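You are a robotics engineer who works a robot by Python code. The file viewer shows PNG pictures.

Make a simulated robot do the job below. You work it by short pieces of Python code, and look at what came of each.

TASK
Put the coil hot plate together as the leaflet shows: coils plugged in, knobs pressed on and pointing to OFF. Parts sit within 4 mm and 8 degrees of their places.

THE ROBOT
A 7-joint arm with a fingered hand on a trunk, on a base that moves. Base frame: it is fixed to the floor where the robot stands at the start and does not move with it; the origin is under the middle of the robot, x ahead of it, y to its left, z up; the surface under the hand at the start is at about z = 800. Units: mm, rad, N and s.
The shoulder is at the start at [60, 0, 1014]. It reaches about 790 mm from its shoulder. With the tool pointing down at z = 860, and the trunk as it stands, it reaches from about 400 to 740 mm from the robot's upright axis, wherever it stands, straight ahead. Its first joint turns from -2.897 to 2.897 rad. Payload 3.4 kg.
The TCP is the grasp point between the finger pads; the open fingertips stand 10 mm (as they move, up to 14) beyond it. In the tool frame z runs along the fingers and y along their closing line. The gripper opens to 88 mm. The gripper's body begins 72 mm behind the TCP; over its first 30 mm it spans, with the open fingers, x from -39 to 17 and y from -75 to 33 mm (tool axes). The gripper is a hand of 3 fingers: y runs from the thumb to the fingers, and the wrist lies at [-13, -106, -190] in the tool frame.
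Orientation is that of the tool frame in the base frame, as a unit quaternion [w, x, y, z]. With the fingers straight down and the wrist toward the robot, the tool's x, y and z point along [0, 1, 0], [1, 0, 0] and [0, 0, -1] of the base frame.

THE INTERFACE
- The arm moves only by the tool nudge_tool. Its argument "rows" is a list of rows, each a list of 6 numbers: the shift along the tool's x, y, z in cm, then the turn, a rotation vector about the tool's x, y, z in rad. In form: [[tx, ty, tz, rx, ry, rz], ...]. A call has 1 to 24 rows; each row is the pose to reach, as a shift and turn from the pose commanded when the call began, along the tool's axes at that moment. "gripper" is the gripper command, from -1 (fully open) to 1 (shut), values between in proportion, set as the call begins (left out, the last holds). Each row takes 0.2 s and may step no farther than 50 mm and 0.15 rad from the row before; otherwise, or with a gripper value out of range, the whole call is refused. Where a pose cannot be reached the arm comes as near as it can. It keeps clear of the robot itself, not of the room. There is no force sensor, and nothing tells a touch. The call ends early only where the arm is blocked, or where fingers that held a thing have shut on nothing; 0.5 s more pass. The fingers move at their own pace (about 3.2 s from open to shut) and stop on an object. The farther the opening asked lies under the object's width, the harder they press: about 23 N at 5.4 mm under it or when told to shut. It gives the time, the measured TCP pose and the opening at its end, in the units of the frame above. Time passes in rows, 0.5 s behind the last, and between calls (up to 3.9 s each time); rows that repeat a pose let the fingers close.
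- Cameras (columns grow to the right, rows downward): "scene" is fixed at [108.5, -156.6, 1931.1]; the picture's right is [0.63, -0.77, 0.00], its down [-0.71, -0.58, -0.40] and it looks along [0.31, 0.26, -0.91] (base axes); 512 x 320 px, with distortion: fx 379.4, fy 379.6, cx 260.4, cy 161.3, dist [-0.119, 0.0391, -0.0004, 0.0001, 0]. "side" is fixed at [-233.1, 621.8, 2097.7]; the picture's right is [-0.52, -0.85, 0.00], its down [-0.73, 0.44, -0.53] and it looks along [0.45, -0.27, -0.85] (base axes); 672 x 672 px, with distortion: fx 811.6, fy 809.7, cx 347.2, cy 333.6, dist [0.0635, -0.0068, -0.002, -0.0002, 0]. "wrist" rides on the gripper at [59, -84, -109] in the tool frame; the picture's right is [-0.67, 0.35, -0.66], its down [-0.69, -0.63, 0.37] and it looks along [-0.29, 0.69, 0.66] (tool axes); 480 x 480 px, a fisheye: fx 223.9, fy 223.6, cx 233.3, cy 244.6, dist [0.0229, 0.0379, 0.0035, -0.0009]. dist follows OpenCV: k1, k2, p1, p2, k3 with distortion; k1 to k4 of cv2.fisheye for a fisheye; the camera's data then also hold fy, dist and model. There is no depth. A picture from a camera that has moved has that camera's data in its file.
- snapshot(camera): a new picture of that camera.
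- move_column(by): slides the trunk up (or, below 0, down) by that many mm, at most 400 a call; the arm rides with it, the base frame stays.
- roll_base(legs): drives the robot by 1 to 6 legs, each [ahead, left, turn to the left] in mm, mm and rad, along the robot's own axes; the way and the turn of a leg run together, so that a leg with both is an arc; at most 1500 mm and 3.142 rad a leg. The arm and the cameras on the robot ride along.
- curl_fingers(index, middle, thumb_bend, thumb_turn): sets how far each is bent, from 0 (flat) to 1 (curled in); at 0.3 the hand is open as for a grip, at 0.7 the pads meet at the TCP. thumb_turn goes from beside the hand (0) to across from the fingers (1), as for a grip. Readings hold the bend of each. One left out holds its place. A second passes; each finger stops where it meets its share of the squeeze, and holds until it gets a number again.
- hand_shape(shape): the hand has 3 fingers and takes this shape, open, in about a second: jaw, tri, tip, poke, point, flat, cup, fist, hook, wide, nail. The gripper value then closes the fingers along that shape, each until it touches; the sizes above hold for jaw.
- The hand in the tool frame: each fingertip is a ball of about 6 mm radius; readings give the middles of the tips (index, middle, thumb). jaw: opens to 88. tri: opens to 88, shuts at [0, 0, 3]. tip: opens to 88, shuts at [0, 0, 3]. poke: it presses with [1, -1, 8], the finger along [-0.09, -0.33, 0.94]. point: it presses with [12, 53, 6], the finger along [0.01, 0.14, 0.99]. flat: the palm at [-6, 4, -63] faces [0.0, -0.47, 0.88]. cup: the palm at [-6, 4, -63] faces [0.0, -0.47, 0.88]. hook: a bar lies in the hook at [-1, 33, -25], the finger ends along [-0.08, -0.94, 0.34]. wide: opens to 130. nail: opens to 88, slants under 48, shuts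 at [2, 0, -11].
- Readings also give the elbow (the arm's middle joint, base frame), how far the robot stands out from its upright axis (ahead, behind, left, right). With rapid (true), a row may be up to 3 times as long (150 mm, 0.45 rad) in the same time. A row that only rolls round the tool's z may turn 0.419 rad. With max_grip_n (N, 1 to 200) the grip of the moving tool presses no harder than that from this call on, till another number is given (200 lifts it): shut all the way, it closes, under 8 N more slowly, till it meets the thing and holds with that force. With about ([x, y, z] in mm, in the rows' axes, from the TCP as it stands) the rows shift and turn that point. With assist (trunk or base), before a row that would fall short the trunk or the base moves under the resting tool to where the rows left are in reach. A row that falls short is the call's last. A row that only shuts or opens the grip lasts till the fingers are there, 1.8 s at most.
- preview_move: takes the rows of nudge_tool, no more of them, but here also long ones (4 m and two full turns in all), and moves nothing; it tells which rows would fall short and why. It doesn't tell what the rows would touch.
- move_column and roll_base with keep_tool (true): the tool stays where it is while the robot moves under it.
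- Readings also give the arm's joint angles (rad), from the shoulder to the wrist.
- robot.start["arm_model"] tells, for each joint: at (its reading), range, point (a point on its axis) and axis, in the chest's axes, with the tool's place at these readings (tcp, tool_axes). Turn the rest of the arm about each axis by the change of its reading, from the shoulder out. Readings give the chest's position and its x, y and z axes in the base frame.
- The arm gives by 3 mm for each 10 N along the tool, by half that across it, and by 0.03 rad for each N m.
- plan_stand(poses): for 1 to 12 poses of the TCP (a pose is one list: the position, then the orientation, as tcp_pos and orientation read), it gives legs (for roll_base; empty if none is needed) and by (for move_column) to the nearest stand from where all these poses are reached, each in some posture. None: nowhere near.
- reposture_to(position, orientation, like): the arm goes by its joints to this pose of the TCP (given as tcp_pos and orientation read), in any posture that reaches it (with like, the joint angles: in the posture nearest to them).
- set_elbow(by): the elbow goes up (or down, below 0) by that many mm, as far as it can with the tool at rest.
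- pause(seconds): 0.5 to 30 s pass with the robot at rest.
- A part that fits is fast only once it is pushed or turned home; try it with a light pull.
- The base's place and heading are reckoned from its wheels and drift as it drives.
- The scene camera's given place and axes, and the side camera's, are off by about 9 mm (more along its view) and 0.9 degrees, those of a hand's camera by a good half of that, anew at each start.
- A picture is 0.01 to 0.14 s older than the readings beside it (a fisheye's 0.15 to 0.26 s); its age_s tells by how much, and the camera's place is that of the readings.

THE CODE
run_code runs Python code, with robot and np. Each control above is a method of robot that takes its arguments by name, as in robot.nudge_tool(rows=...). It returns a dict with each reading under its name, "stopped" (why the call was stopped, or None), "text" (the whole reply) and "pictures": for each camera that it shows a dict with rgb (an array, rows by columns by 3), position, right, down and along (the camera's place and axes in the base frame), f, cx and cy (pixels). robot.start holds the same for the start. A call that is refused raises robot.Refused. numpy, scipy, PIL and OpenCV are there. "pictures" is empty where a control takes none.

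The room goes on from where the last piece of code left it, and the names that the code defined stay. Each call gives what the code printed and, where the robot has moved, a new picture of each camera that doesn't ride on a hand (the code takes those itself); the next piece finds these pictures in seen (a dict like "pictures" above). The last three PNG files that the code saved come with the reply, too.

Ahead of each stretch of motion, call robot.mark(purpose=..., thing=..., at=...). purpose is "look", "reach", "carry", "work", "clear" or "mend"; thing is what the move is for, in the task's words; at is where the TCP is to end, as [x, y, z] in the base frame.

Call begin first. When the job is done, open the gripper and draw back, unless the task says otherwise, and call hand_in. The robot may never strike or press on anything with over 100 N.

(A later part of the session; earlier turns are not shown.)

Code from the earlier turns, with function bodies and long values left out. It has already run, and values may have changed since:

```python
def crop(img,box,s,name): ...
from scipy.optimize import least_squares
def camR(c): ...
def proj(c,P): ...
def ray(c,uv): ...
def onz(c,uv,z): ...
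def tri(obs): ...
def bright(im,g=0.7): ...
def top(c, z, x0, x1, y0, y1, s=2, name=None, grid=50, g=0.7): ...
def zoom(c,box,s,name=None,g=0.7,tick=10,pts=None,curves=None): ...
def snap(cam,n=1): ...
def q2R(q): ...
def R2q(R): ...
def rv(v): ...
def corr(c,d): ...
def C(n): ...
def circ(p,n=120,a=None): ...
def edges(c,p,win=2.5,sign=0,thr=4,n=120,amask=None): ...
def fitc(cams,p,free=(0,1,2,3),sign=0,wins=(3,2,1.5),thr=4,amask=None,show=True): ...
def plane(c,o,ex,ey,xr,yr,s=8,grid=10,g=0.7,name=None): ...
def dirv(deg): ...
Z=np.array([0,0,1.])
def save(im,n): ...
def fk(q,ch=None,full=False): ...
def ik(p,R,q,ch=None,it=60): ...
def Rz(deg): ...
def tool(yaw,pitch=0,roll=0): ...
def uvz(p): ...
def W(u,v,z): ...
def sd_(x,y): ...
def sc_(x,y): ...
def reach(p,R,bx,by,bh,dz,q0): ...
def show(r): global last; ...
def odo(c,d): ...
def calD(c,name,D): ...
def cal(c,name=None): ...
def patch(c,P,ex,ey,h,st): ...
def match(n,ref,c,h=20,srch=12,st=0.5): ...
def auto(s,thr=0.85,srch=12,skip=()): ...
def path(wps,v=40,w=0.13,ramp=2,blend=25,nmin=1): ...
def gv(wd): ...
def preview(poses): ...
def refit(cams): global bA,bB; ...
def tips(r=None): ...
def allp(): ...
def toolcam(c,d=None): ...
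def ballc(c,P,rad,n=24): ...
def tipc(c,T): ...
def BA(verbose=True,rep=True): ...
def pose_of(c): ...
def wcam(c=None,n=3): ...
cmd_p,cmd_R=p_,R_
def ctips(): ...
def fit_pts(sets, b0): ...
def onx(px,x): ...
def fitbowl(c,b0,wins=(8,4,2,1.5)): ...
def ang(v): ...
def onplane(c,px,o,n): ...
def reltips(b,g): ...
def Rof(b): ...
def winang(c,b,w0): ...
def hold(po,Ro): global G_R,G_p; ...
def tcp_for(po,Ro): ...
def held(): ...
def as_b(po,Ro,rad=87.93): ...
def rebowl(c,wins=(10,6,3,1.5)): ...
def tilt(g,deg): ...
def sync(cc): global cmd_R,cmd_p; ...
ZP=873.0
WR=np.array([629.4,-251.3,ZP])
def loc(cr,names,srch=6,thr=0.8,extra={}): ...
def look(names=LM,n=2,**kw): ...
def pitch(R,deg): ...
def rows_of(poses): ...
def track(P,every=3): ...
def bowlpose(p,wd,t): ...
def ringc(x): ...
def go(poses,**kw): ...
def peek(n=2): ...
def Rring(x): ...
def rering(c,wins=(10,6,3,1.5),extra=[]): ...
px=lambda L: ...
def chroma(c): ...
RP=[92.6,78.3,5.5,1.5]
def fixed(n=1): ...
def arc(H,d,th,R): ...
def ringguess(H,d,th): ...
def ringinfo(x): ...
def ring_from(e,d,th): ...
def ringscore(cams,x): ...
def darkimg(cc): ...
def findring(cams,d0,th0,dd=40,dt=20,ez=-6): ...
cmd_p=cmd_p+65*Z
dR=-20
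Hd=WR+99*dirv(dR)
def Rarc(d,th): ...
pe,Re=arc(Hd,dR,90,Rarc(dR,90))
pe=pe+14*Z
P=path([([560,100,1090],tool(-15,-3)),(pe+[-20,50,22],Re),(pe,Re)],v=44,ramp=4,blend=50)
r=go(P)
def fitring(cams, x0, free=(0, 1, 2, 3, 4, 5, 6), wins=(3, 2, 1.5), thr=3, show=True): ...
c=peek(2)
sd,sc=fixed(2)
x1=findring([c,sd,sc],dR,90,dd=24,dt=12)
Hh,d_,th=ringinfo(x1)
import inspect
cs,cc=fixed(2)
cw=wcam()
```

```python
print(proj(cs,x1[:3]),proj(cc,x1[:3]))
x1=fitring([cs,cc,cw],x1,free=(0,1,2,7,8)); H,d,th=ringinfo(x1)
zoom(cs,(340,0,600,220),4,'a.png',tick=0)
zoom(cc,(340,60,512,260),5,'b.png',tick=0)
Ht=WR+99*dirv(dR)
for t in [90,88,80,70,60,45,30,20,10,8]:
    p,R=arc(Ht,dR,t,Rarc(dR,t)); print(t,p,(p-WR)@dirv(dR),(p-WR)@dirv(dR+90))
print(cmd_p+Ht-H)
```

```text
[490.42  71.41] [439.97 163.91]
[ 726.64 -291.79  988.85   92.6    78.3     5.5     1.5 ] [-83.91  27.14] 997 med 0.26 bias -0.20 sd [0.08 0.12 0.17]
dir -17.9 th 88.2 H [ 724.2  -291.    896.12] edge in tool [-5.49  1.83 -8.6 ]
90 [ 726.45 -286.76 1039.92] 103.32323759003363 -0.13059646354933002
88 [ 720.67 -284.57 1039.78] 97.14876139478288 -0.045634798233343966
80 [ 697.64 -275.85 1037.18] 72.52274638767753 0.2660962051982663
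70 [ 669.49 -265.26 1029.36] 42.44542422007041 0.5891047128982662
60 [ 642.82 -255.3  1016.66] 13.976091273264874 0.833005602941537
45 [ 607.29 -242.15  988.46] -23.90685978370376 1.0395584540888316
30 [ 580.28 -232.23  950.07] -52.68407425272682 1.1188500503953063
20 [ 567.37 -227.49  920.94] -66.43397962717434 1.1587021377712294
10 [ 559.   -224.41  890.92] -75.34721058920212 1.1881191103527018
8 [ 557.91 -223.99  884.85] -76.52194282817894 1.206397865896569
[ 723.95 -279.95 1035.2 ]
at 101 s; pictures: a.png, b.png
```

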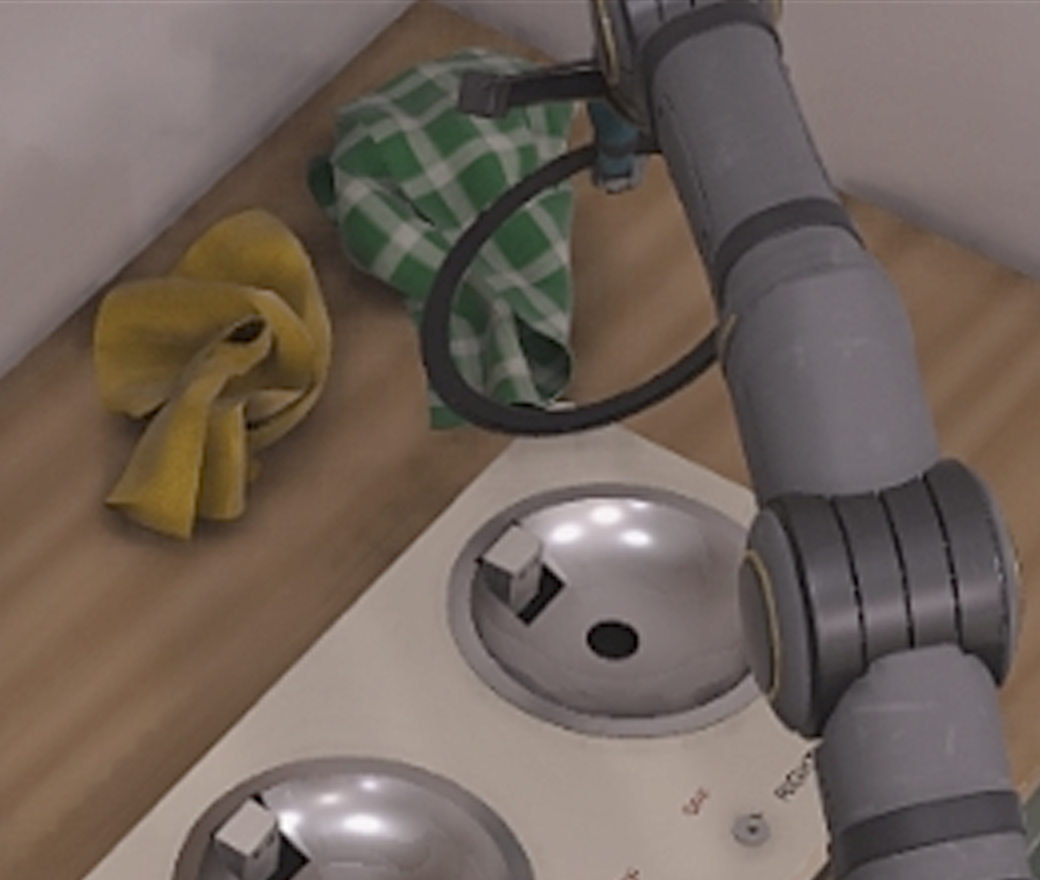

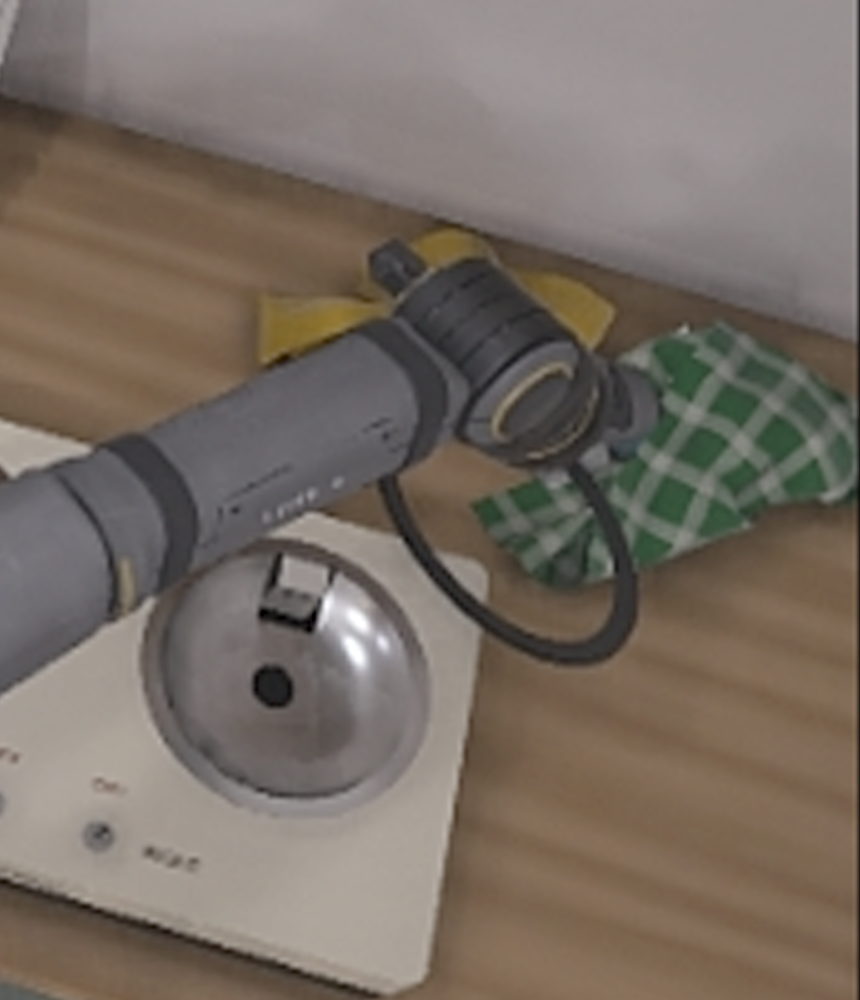

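```python
WRb=np.array([630.2,-252.3,873.])
Ht=WRb+99*dirv(dR)
o0=cmd_p+Ht-H-arc(Ht,dR,88,Rarc(dR,88))[0]; print(o0)
lat=dirv(dR+90)
def arcp(t,Ht=Ht):
    p,R=arc(Ht,dR,t,Rarc(dR,t)); k=np.interp(t,[45,88],[0,1])
    return p+k*o0+(1-k)*2*lat,R
wps=[arcp(t) for t in [87,80,72,64,56,48,40]]
P=path(wps,v=16,ramp=3,blend=8); print(len(P)); track(P)
robot.mark(purpose='carry',thing='ring',at=[float(v) for v in arcp(8)[0]])
r=go(P); 
cw=peek(); cs,cc=fixed(2)
x2=findring([cs,cc,cw],dR,40,dd=24,dt=8,ez=-9); H,d,th=ringinfo(x2); print((H-WRb)@dirv(dR),(H-WRb)@lat, 'flat centre err',H-92.6*dirv(d)-WRb)
zoom(cs,(340,0,600,220),4,'a.png',tick=0,curves=ringc(x2))
zoom(cc,(340,60,512,260),5,'b.png',tick=0)
zoom(cw,(0,0,480,480),2,'c.png',tick=0)
```

```text
[ 3.27  4.62 -4.58]
15
1 [ 0.66  0.88 -0.19  0.76 -0.13  0.82  0.41] 0.0
4 [ 0.64  0.78 -0.19  0.99 -0.13  0.7   0.41] 0.0
7 [ 0.65  0.59 -0.16  1.31 -0.13  0.58  0.34] 0.0
10 [ 0.69  0.47 -0.12  1.55 -0.11  0.48  0.25] 0.0
13 [ 0.73  0.41 -0.09  1.72 -0.09  0.38  0.19] 0.0
15 [ 0.73  0.4  -0.09  1.74 -0.09  0.36  0.18] 0.0
{'stopped': None, 'time_s': 104.5, 'tcp_pos': [599.4, -238.2, 976.3], 'orientation': [-0.001, 0.875, 0.484, 0.0], 'grip_width': 0.1, 'bend': [0.71, 0.71, 0.73, 1.0], 'fingertips': [[5.5, 0.4, 2.8], [-9.2, 4.0, 3.1], [-2.1, -1.0, 1.1]], 'joint angles': [0.721, 0.408, -0.101, 1.733, -0.087, 0.363, 0.192], 'robot x, y, heading': [74.1, -35.8, 0.36], 'chest position': [73.2, -35.2, 1078.3]}
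rows 15 meas-cmd [ 0.57 -0.58 -0.19] [ 0.1   0.06 -0.39]
sync [ 0.51 -0.32 -0.23] [ 0.15  0.17 -0.35]
221.00932 (np.int64(-8), np.int64(42), -8)
[ 661.41 -256.95  931.31   92.6    78.3     5.5     1.5 ] [-43.12   6.96] 649 med 0.44 bias -0.13 sd [0.45 0.41 0.64]
dir -9.2 th 43.7 H [ 723.78 -267.02  863.39] edge in tool [-5.59  9.54 -8.08]
92.97297121409458 18.174609304075496 flat centre err [ 2.17  0.04 -9.61]
at 104 s; pictures: scene, side, a.png, b.png, c.png
```

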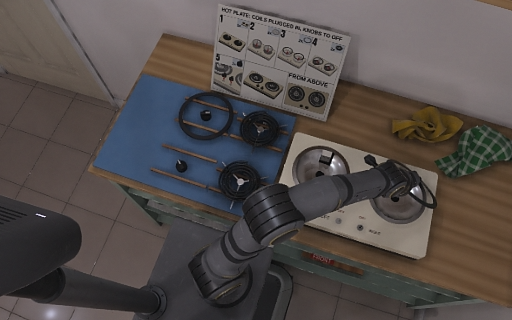

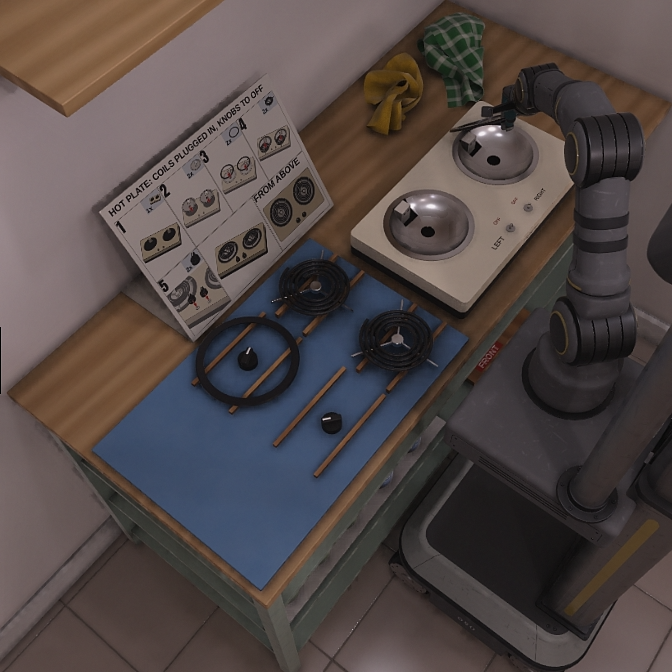

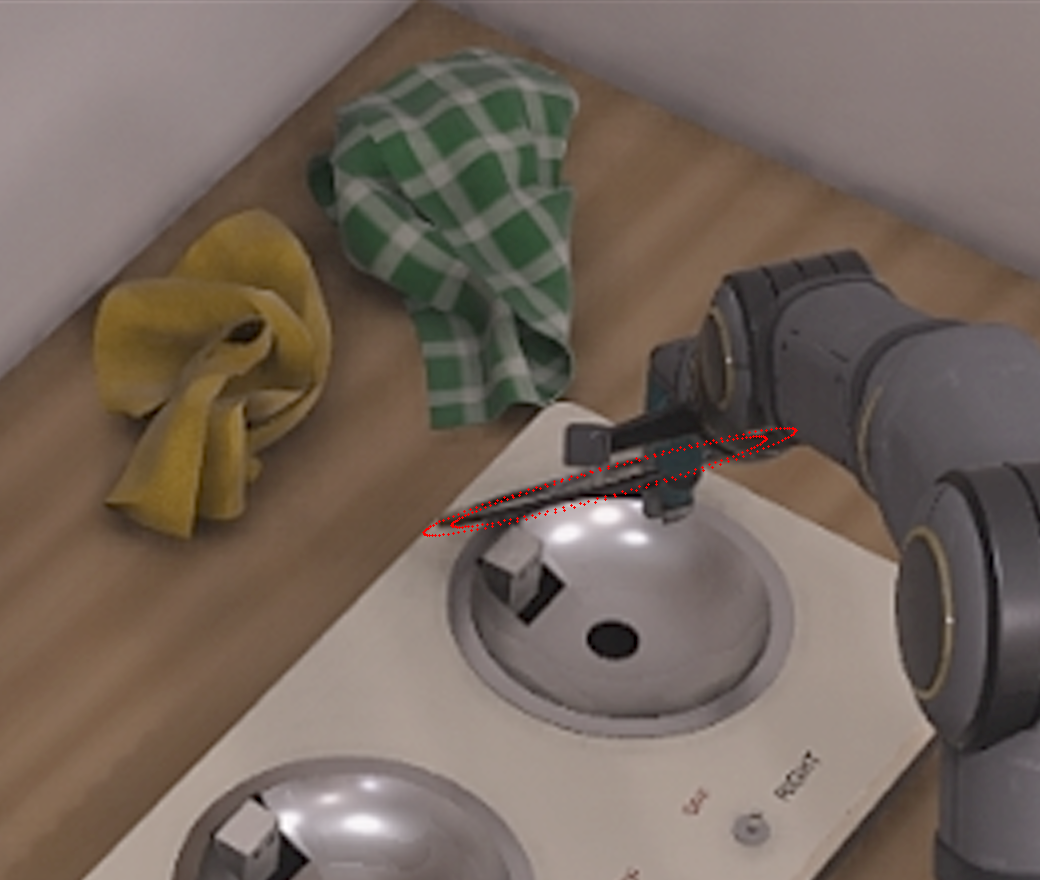

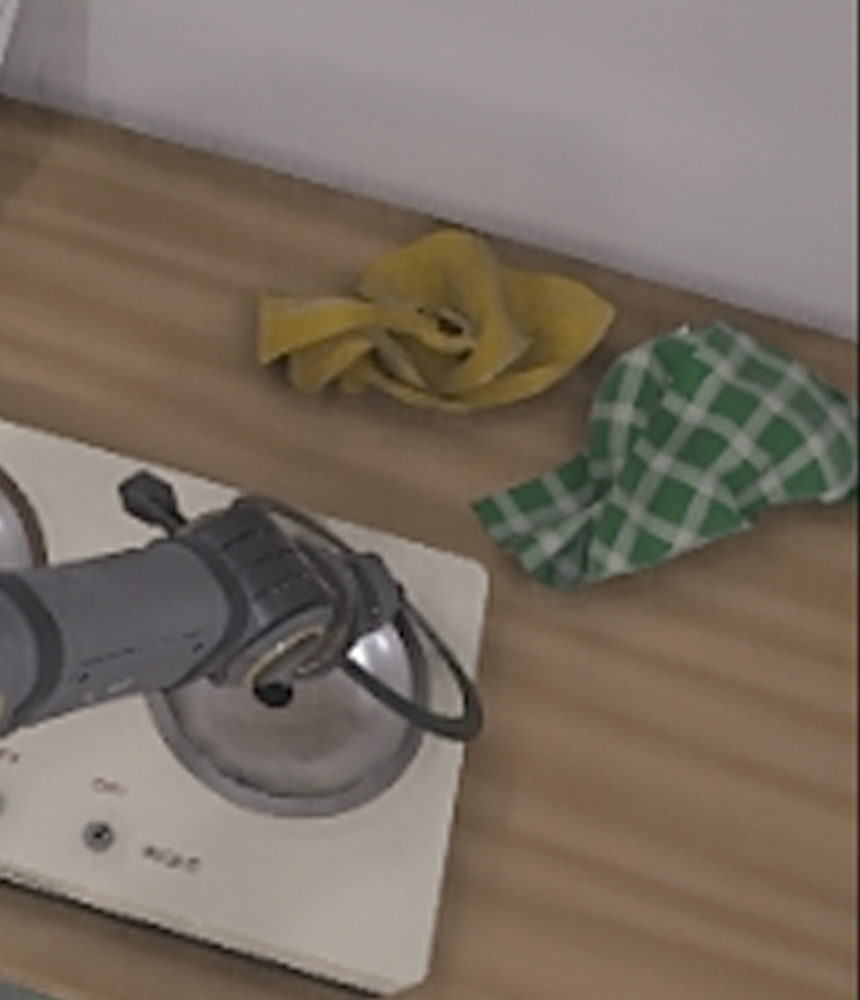

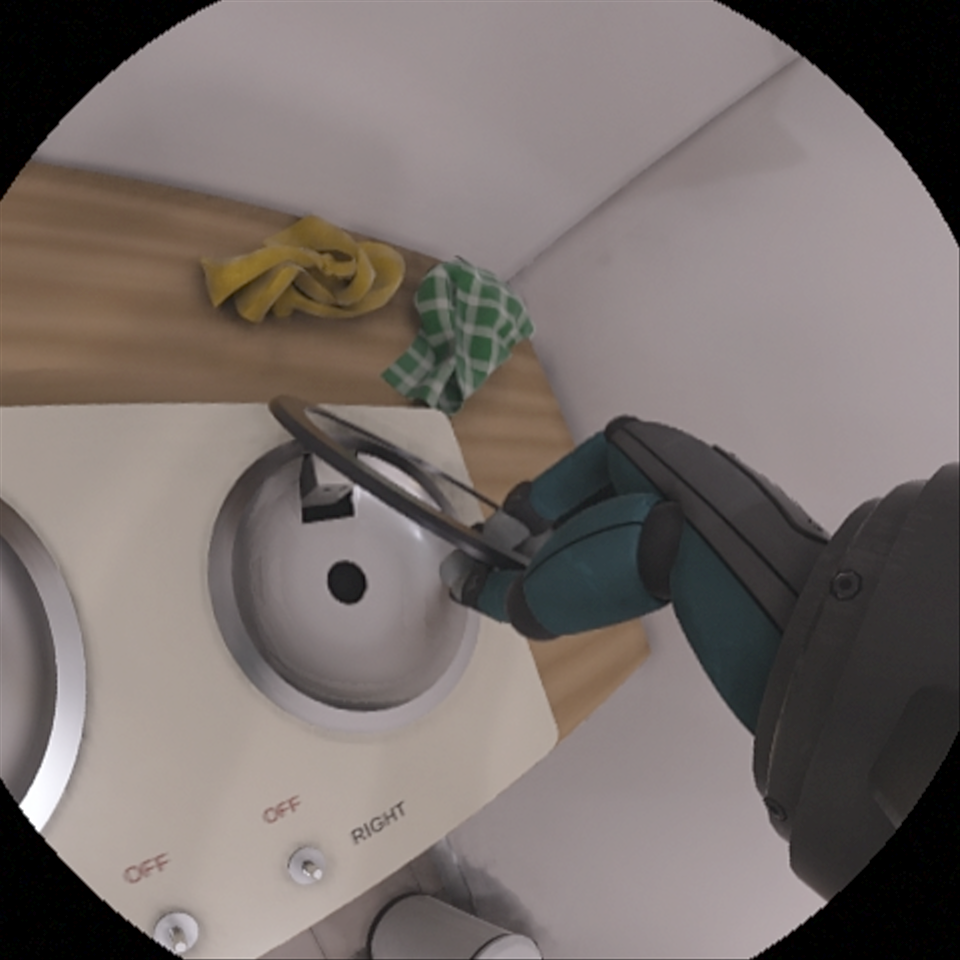

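```python
best=None
for d0 in (-22,-18,-14,-10):
  for t0 in (38,41):
    e=cmd_p+cmd_R@[-3,6,-8]
    Hg=e+170.9*np.cos(np.radians(t0))*dirv(d0)-2.5*dirv(d0); Hg[2]=873
    x=fitring([cc,cw],ringguess(Hg,d0,t0),free=(0,1,2,7,8),wins=(4,3,2,1.5)); ringinfo(x)
x2=x
a=zoom(cs,(430,80,550,180),8,tick=0,curves=ringc(x2))
b=zoom(cc,(365,140,455,235),8.42,tick=0,curves=ringc(x2))
save(a,'a.png');save(b,'b.png')
zoom(cw,(90,180,290,380),5,'c.png',tick=0,curves=ringc(x2))
```

```text
[ 641.07 -260.23  960.88   92.6    78.3     5.5     1.5 ] [-41.48   9.59] 368 med 0.29 bias -0.13 sd [0.56 0.34 0.91]
dir -13.0 th 42.6 H [ 703.88 -274.75  894.18] edge in tool [-15.86  -8.41 -36.47]
[ 651.02 -262.14  946.67   92.6    78.3     5.5     1.5 ] [-43.01   9.68] 343 med 0.24 bias 0.01 sd [0.19 0.37 0.38]
dir -12.7 th 44.1 H [ 712.17 -275.91  878.29] edge in tool [-12.08   2.52 -23.82]
[ 661.39 -262.9   933.17   92.6    78.3     5.5     1.5 ] [-44.75   9.13] 570 med 0.22 bias -0.13 sd [0.54 0.23 0.83]
dir -11.5 th 45.7 H [ 720.94 -275.05  863.09] edge in tool [ -7.79  13.54 -11.92]
[ 661.37 -262.89  933.2    92.6    78.3     5.5     1.5 ] [-44.74   9.12] 570 med 0.23 bias -0.14 sd [0.53 0.22 0.81]
dir -11.5 th 45.7 H [ 720.93 -275.03  863.13] edge in tool [ -7.79  13.52 -11.95]
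[ 661.42 -262.89  933.16   92.6    78.3     5.5     1.5 ] [-44.75   9.13] 569 med 0.22 bias -0.14 sd [0.54 0.23 0.84]
dir -11.5 th 45.7 H [ 720.96 -275.04  863.08] edge in tool [ -7.76  13.56 -11.92]
[ 661.4  -262.91  933.15   92.6    78.3     5.5     1.5 ] [-44.74   9.12] 570 med 0.22 bias -0.14 sd [0.52 0.22 0.8 ]
dir -11.5 th 45.7 H [ 720.97 -275.05  863.08] edge in tool [ -7.79  13.55 -11.9 ]
[ 662.52 -260.3   929.79   92.6    78.3     5.5     1.5 ] [-43.81   7.84] 509 med 0.35 bias -0.14 sd [0.57 0.33 0.89]
dir -10.1 th 44.5 H [ 723.73 -271.25  860.96] edge in tool [-6.65 12.6  -7.4 ]
[ 662.64 -261.7   929.95   92.6    78.3     5.5     1.5 ] [-44.16   8.22] 545 med 0.29 bias -0.12 sd [0.54 0.29 0.81]
dir -10.5 th 44.9 H [ 723.28 -272.99  860.67] edge in tool [-7.27 13.66 -7.97]
at 104 s; pictures: a.png, b.png, c.png
```

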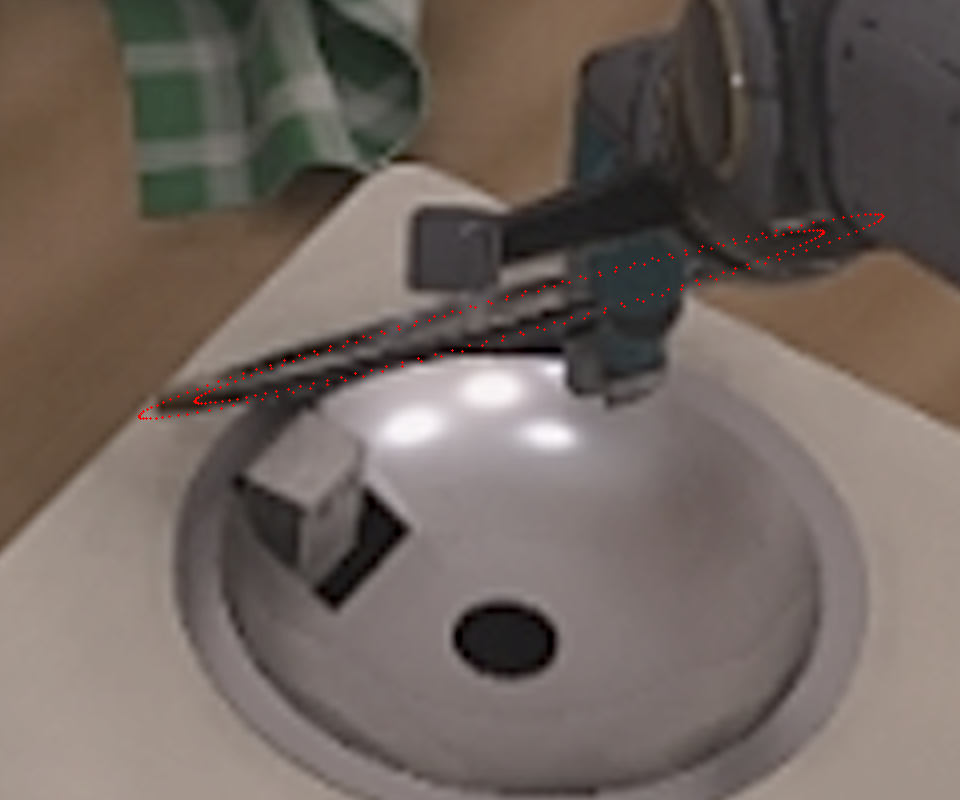

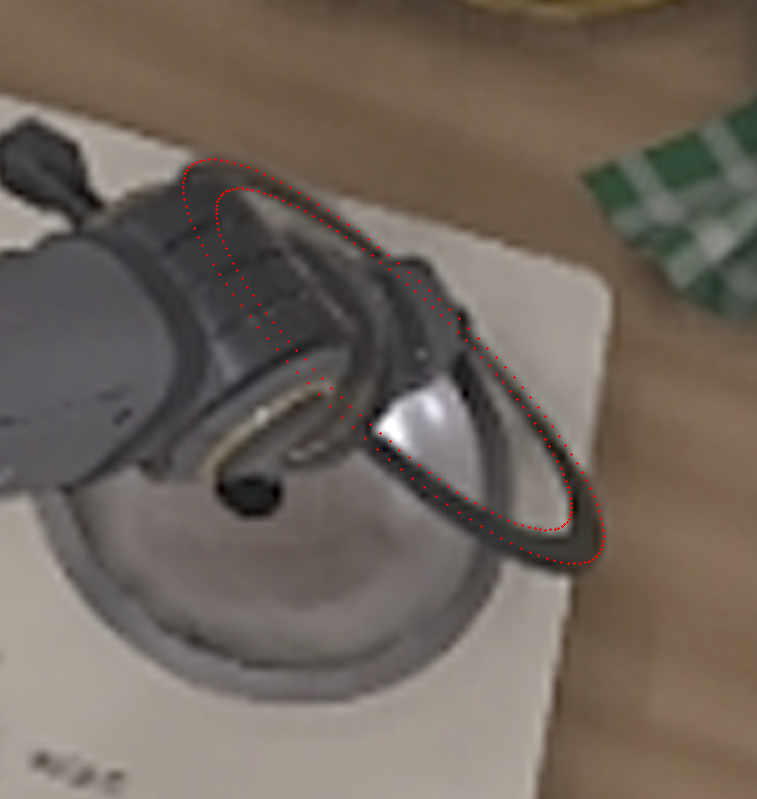

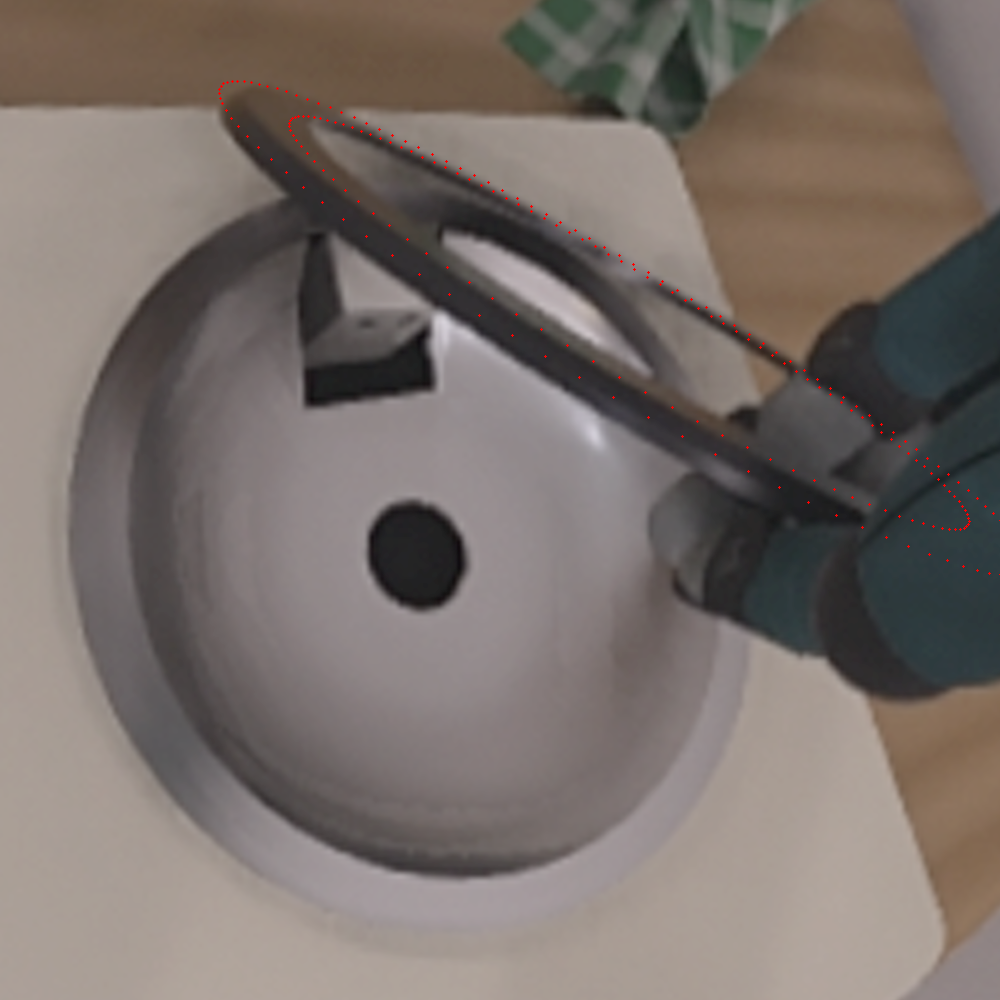

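```python
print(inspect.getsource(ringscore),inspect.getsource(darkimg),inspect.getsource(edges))
from scipy.optimize import minimize
ccs=[(k,darkimg(k)) for k in (cs,cc,cw)]
def f(y): return ringscore(ccs,np.array(ringguess(np.array([y[0],y[1],y[4]]),y[2],y[3])))
for y0 in ([715,-276,-12,44,873],[720,-280,-15,42,873]):
    s=minimize(f,y0,method='Nelder-Mead',options=dict(initial_simplex=np.vstack([y0,y0+np.eye(5)*2]),maxfev=2000)); print(s.x,s.fun)
    x2=np.array(ringguess(np.array([s.x[0],s.x[1],s.x[4]]),s.x[2],s.x[3])); H,d,th=ringinfo(x2); print(np.linalg.norm((H-WRb)[:2]))
x2=np.array(ringguess(np.array([715,-276,873]),-12.5,44.5))
x2=fitring([cs,cc,cw],x2,free=(0,1,2,7,8),wins=(2,1.5,1.5)); H,d,th=ringinfo(x2); print(np.linalg.norm((H-WRb)[:2]))
a=zoom(cs,(430,80,550,180),8,tick=0,curves=ringc(x2))
b=zoom(cc,(365,140,455,235),8.42,tick=0,curves=ringc(x2))
save(a,'a.png');save(b,'b.png')
zoom(cw,(90,180,290,380),5,'c.png',tick=0,curves=ringc(x2))
```

```text
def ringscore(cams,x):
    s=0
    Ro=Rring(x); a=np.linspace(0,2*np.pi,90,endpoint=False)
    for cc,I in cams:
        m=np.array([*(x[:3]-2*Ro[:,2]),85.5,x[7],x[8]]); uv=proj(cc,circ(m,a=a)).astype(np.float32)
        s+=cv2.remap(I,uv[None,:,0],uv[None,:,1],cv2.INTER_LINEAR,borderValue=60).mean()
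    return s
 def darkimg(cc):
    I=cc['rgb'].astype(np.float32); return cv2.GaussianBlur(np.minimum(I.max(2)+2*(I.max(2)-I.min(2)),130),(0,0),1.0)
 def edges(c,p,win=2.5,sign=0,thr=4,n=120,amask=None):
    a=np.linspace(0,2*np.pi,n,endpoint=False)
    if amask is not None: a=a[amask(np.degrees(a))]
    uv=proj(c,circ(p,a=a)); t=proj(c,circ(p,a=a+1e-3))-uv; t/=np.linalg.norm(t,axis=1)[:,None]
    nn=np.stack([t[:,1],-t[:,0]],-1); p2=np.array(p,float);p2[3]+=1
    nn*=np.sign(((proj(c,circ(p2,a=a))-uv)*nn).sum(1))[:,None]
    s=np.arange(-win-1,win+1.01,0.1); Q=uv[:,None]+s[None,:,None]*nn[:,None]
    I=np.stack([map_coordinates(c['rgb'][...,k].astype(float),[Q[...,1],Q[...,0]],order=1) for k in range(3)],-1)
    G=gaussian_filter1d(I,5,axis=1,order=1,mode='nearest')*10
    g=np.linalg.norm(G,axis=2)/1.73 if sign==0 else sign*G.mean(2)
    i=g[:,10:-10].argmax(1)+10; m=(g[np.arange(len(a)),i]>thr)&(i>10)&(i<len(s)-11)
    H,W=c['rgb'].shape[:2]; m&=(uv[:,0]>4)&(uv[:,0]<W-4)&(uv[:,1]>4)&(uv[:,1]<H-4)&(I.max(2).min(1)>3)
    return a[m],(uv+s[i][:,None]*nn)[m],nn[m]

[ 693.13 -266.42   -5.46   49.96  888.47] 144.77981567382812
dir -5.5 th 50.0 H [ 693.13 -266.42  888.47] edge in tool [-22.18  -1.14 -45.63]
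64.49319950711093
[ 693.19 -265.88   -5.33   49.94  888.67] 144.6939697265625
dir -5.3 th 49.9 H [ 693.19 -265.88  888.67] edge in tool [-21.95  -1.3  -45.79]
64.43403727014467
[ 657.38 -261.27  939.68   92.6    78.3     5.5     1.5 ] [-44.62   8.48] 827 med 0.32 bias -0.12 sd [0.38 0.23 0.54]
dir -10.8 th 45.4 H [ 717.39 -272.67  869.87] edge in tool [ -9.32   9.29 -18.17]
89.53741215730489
at 104 s; pictures: a.png, b.png, c.png
```

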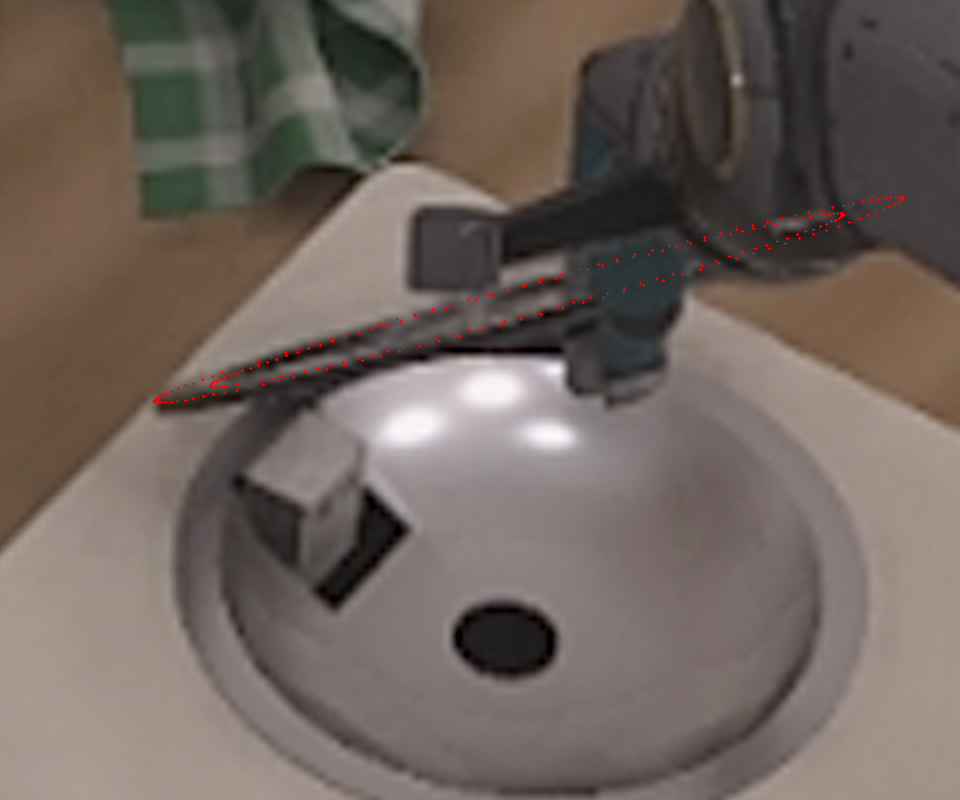

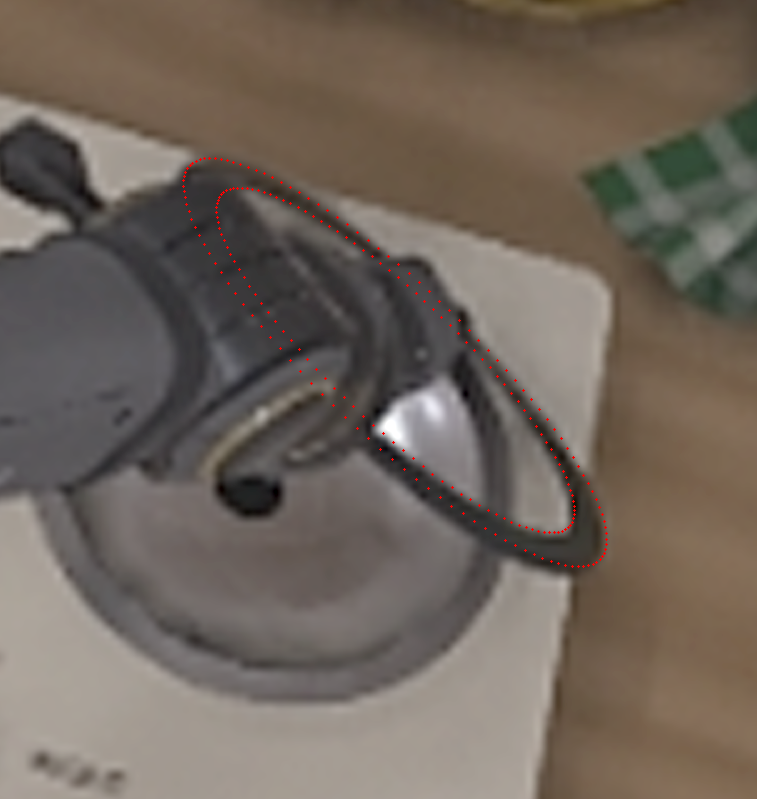

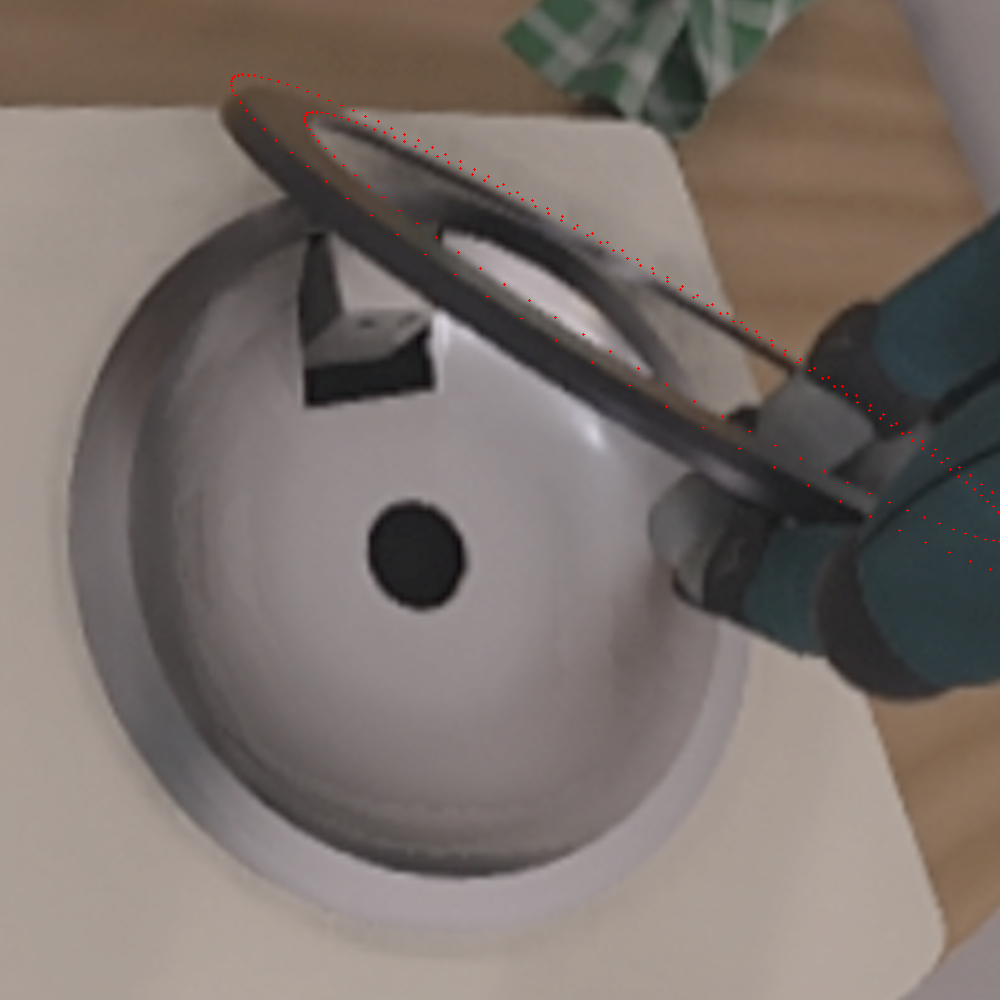

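```python
Ht2=WRb+96*dirv(dR)
wps=[arcp(t,Ht2) for t in [33,26,19,13,10]]
P=path(wps,v=14,ramp=3,blend=8); print(len(P),P[-1][0])
r=go(P); 
cw=peek(); cs,cc=fixed(2)
x2=fitring([cs,cc,cw],ringguess(Ht2,dR,10),free=(0,1,2,7,8),wins=(6,4,3,2,1.5)); H,d,th=ringinfo(x2); print((H-WRb)@dirv(dR),(H-WRb)@lat, 'flat centre err',H-92.6*dirv(d)-WRb)
zoom(cs,(430,80,560,200),8,'a.png',tick=0,curves=ringc(x2))
zoom(cc,(355,140,455,235),9,'b.png',tick=0)
zoom(cw,(0,100,380,480),2.6,'c.png',tick=0,curves=ringc(x2))
```

```text
11 [ 557.67 -222.51  890.92]
{'stopped': None, 'time_s': 107.1, 'tcp_pos': [558.4, -223.1, 889.1], 'orientation': [0.0, 0.864, 0.503, 0.002], 'grip_width': 0.1, 'bend': [0.71, 0.71, 0.73, 1.0], 'fingertips': [[5.5, 0.4, 2.8], [-9.2, 4.0, 3.1], [-2.1, -1.0, 1.1]], 'joint angles': [0.768, 0.464, -0.066, 1.993, -0.08, 0.04, 0.138], 'robot x, y, heading': [74.1, -35.8, 0.36], 'chest position': [73.2, -35.2, 1078.3]}
rows 11 meas-cmd [ 0.73 -0.59 -1.82] [ 0.11 -0.2   0.41]
sync [ 0.78 -0.58 -1.6 ] [ 0.07 -0.05  0.43]
[ 634.79 -251.9   897.72   92.6    78.3     5.5     1.5 ] [-12.22   5.71] 741 med 0.24 bias 0.31 sd [0.23 0.15 0.23]
dir -25.0 th 13.5 H [ 715.2  -289.48  870.76] edge in tool [  6.62   4.37 -25.21]
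92.59250293645671 -5.862909089508905 flat centre err [ 1.11  2.02 -2.24]
at 107 s; pictures: scene, side, a.png, b.png, c.png
```

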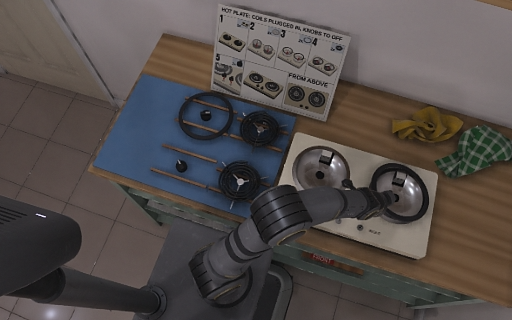

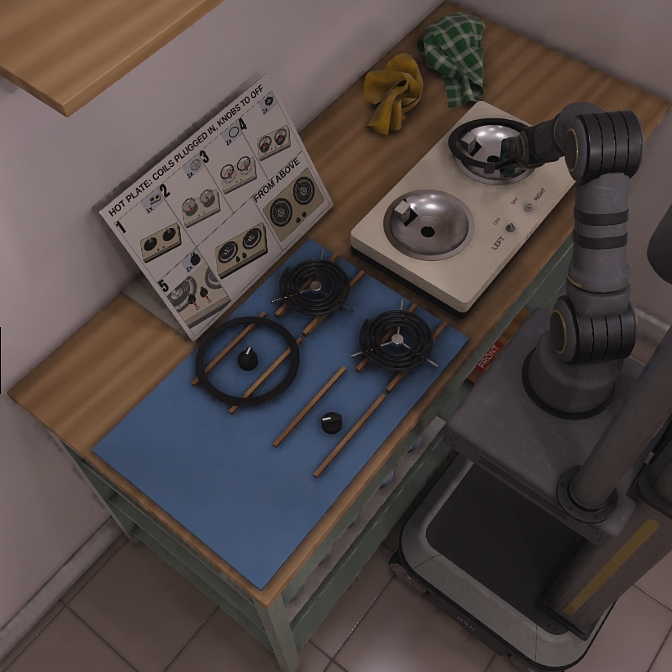

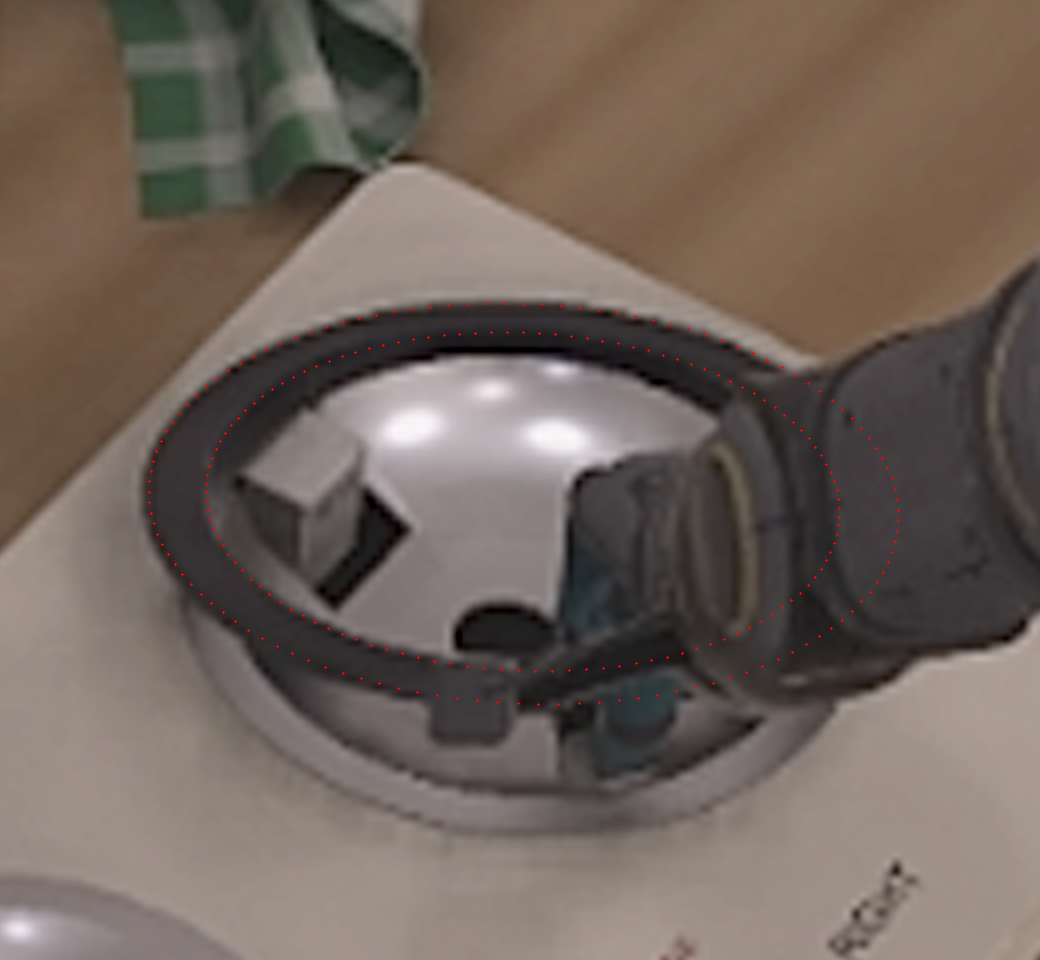

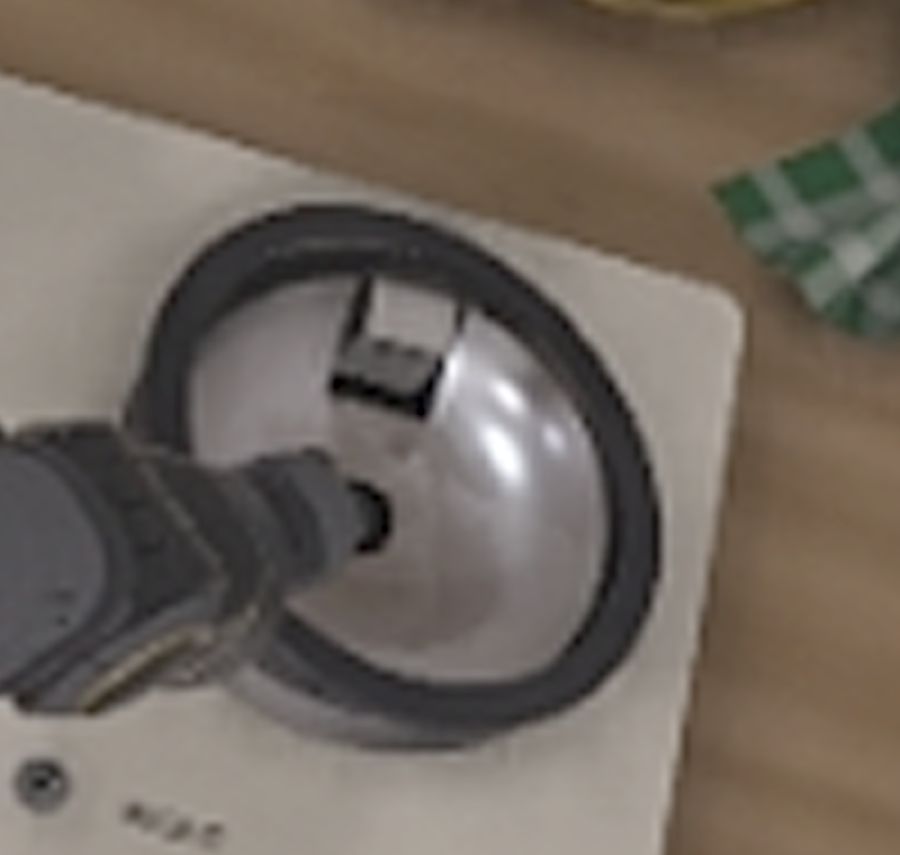

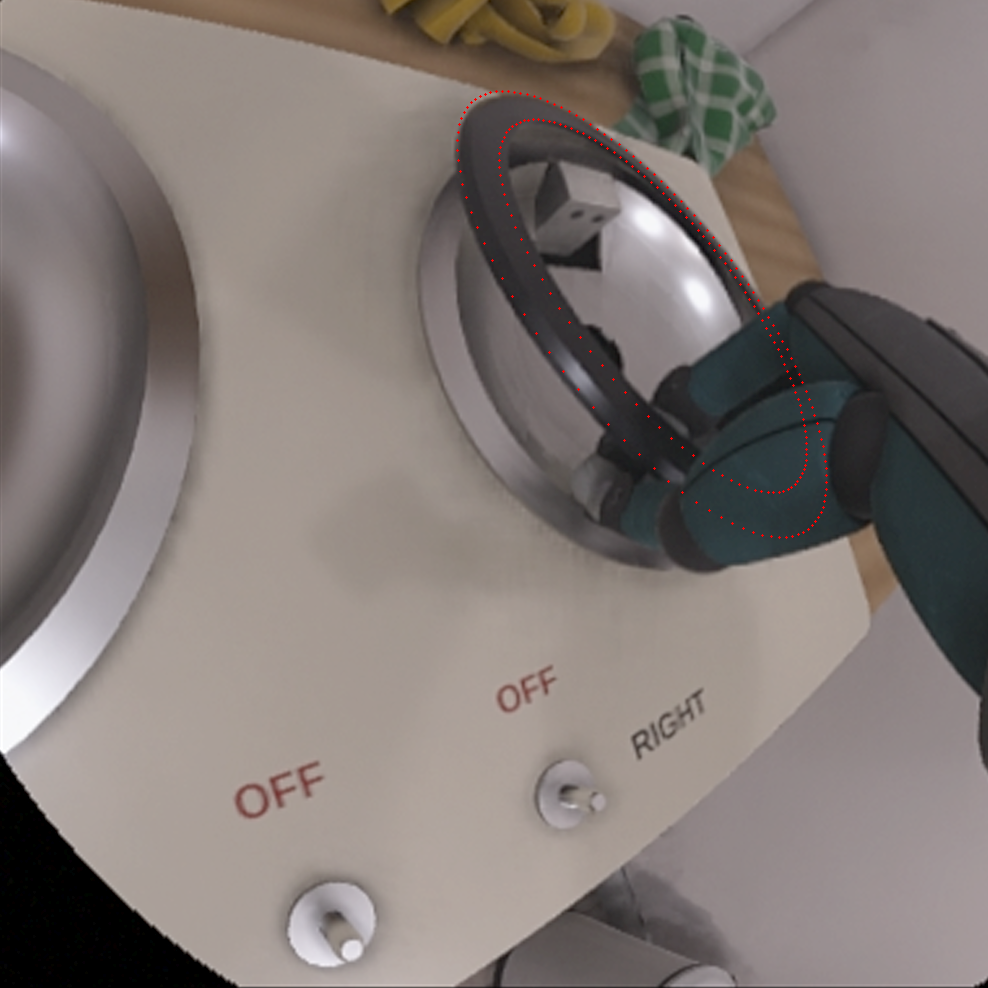

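```python
Rr=cmd_R.copy()
dd=ang(WRb-cmd_p); print(dd)
p1=WRb-81.5*dirv(dd); p1[2]=884.5
r=go(path([(p1,Rr)],v=6,ramp=1))
p2=WRb-85*dirv(dd); p2[2]=884.5
r=go([((p1+p2)/2,Rr),(p2,Rr),(p2,Rr),(p2,Rr)],gripper=gv(28))
cw=peek(); cs,cc=fixed(2)
x2=fitring([cs,cc,cw],[*WRb[:2],878.5,*RP,0,0],free=(0,1,2,7,8),wins=(3,2,1.5))
zoom(cs,(430,80,560,200),8,'a.png',tick=0)
zoom(cc,(355,140,455,235),9,'b.png',tick=0)
zoom(cw,(100,100,380,380),3.5,'c.png',tick=0)
```

```text
-22.151318063412013
{'stopped': None, 'time_s': 108.0, 'tcp_pos': [553.6, -221.7, 884.6], 'orientation': [0.001, 0.864, 0.503, 0.003], 'grip_width': 0.1, 'bend': [0.71, 0.71, 0.73, 1.0], 'fingertips': [[5.5, 0.4, 2.8], [-9.2, 4.0, 3.1], [-2.1, -1.0, 1.1]], 'joint angles': [0.768, 0.459, -0.068, 2.014, -0.08, 0.021, 0.138], 'robot x, y, heading': [74.1, -35.8, 0.36], 'chest position': [73.2, -35.3, 1078.3]}
rows 3 meas-cmd [-1.12 -0.13  0.1 ] [ 0.   -0.3  -0.01]
{'stopped': None, 'time_s': 109.3, 'tcp_pos': [550.8, -220.6, 884.1], 'orientation': [0.0, 0.864, 0.503, 0.002], 'grip_width': 26.7, 'bend': [0.58, 0.58, 0.59, 1.0], 'fingertips': [[4.1, 19.4, 4.8], [-8.5, 19.3, 2.1], [1.2, -19.7, 1.8]], 'joint angles': [0.768, 0.454, -0.07, 2.026, -0.08, 0.016, 0.138], 'robot x, y, heading': [74.1, -35.8, 0.36], 'chest position': [73.1, -35.2, 1078.3]}
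rows 4 meas-cmd [-0.67 -0.35 -0.4 ] [ 0.04 -0.14 -0.01]
sync [-0.69  0.2  -0.13] [ 0.1  -0.1  -0.02]
[ 631.43 -253.48  876.25   92.6    78.3     5.5     1.5 ] [-0.94  0.47] 1112 med 0.26 bias 0.04 sd [0.18 0.11 0.21]
at 109 s; pictures: scene, side, a.png, b.png, c.png
```

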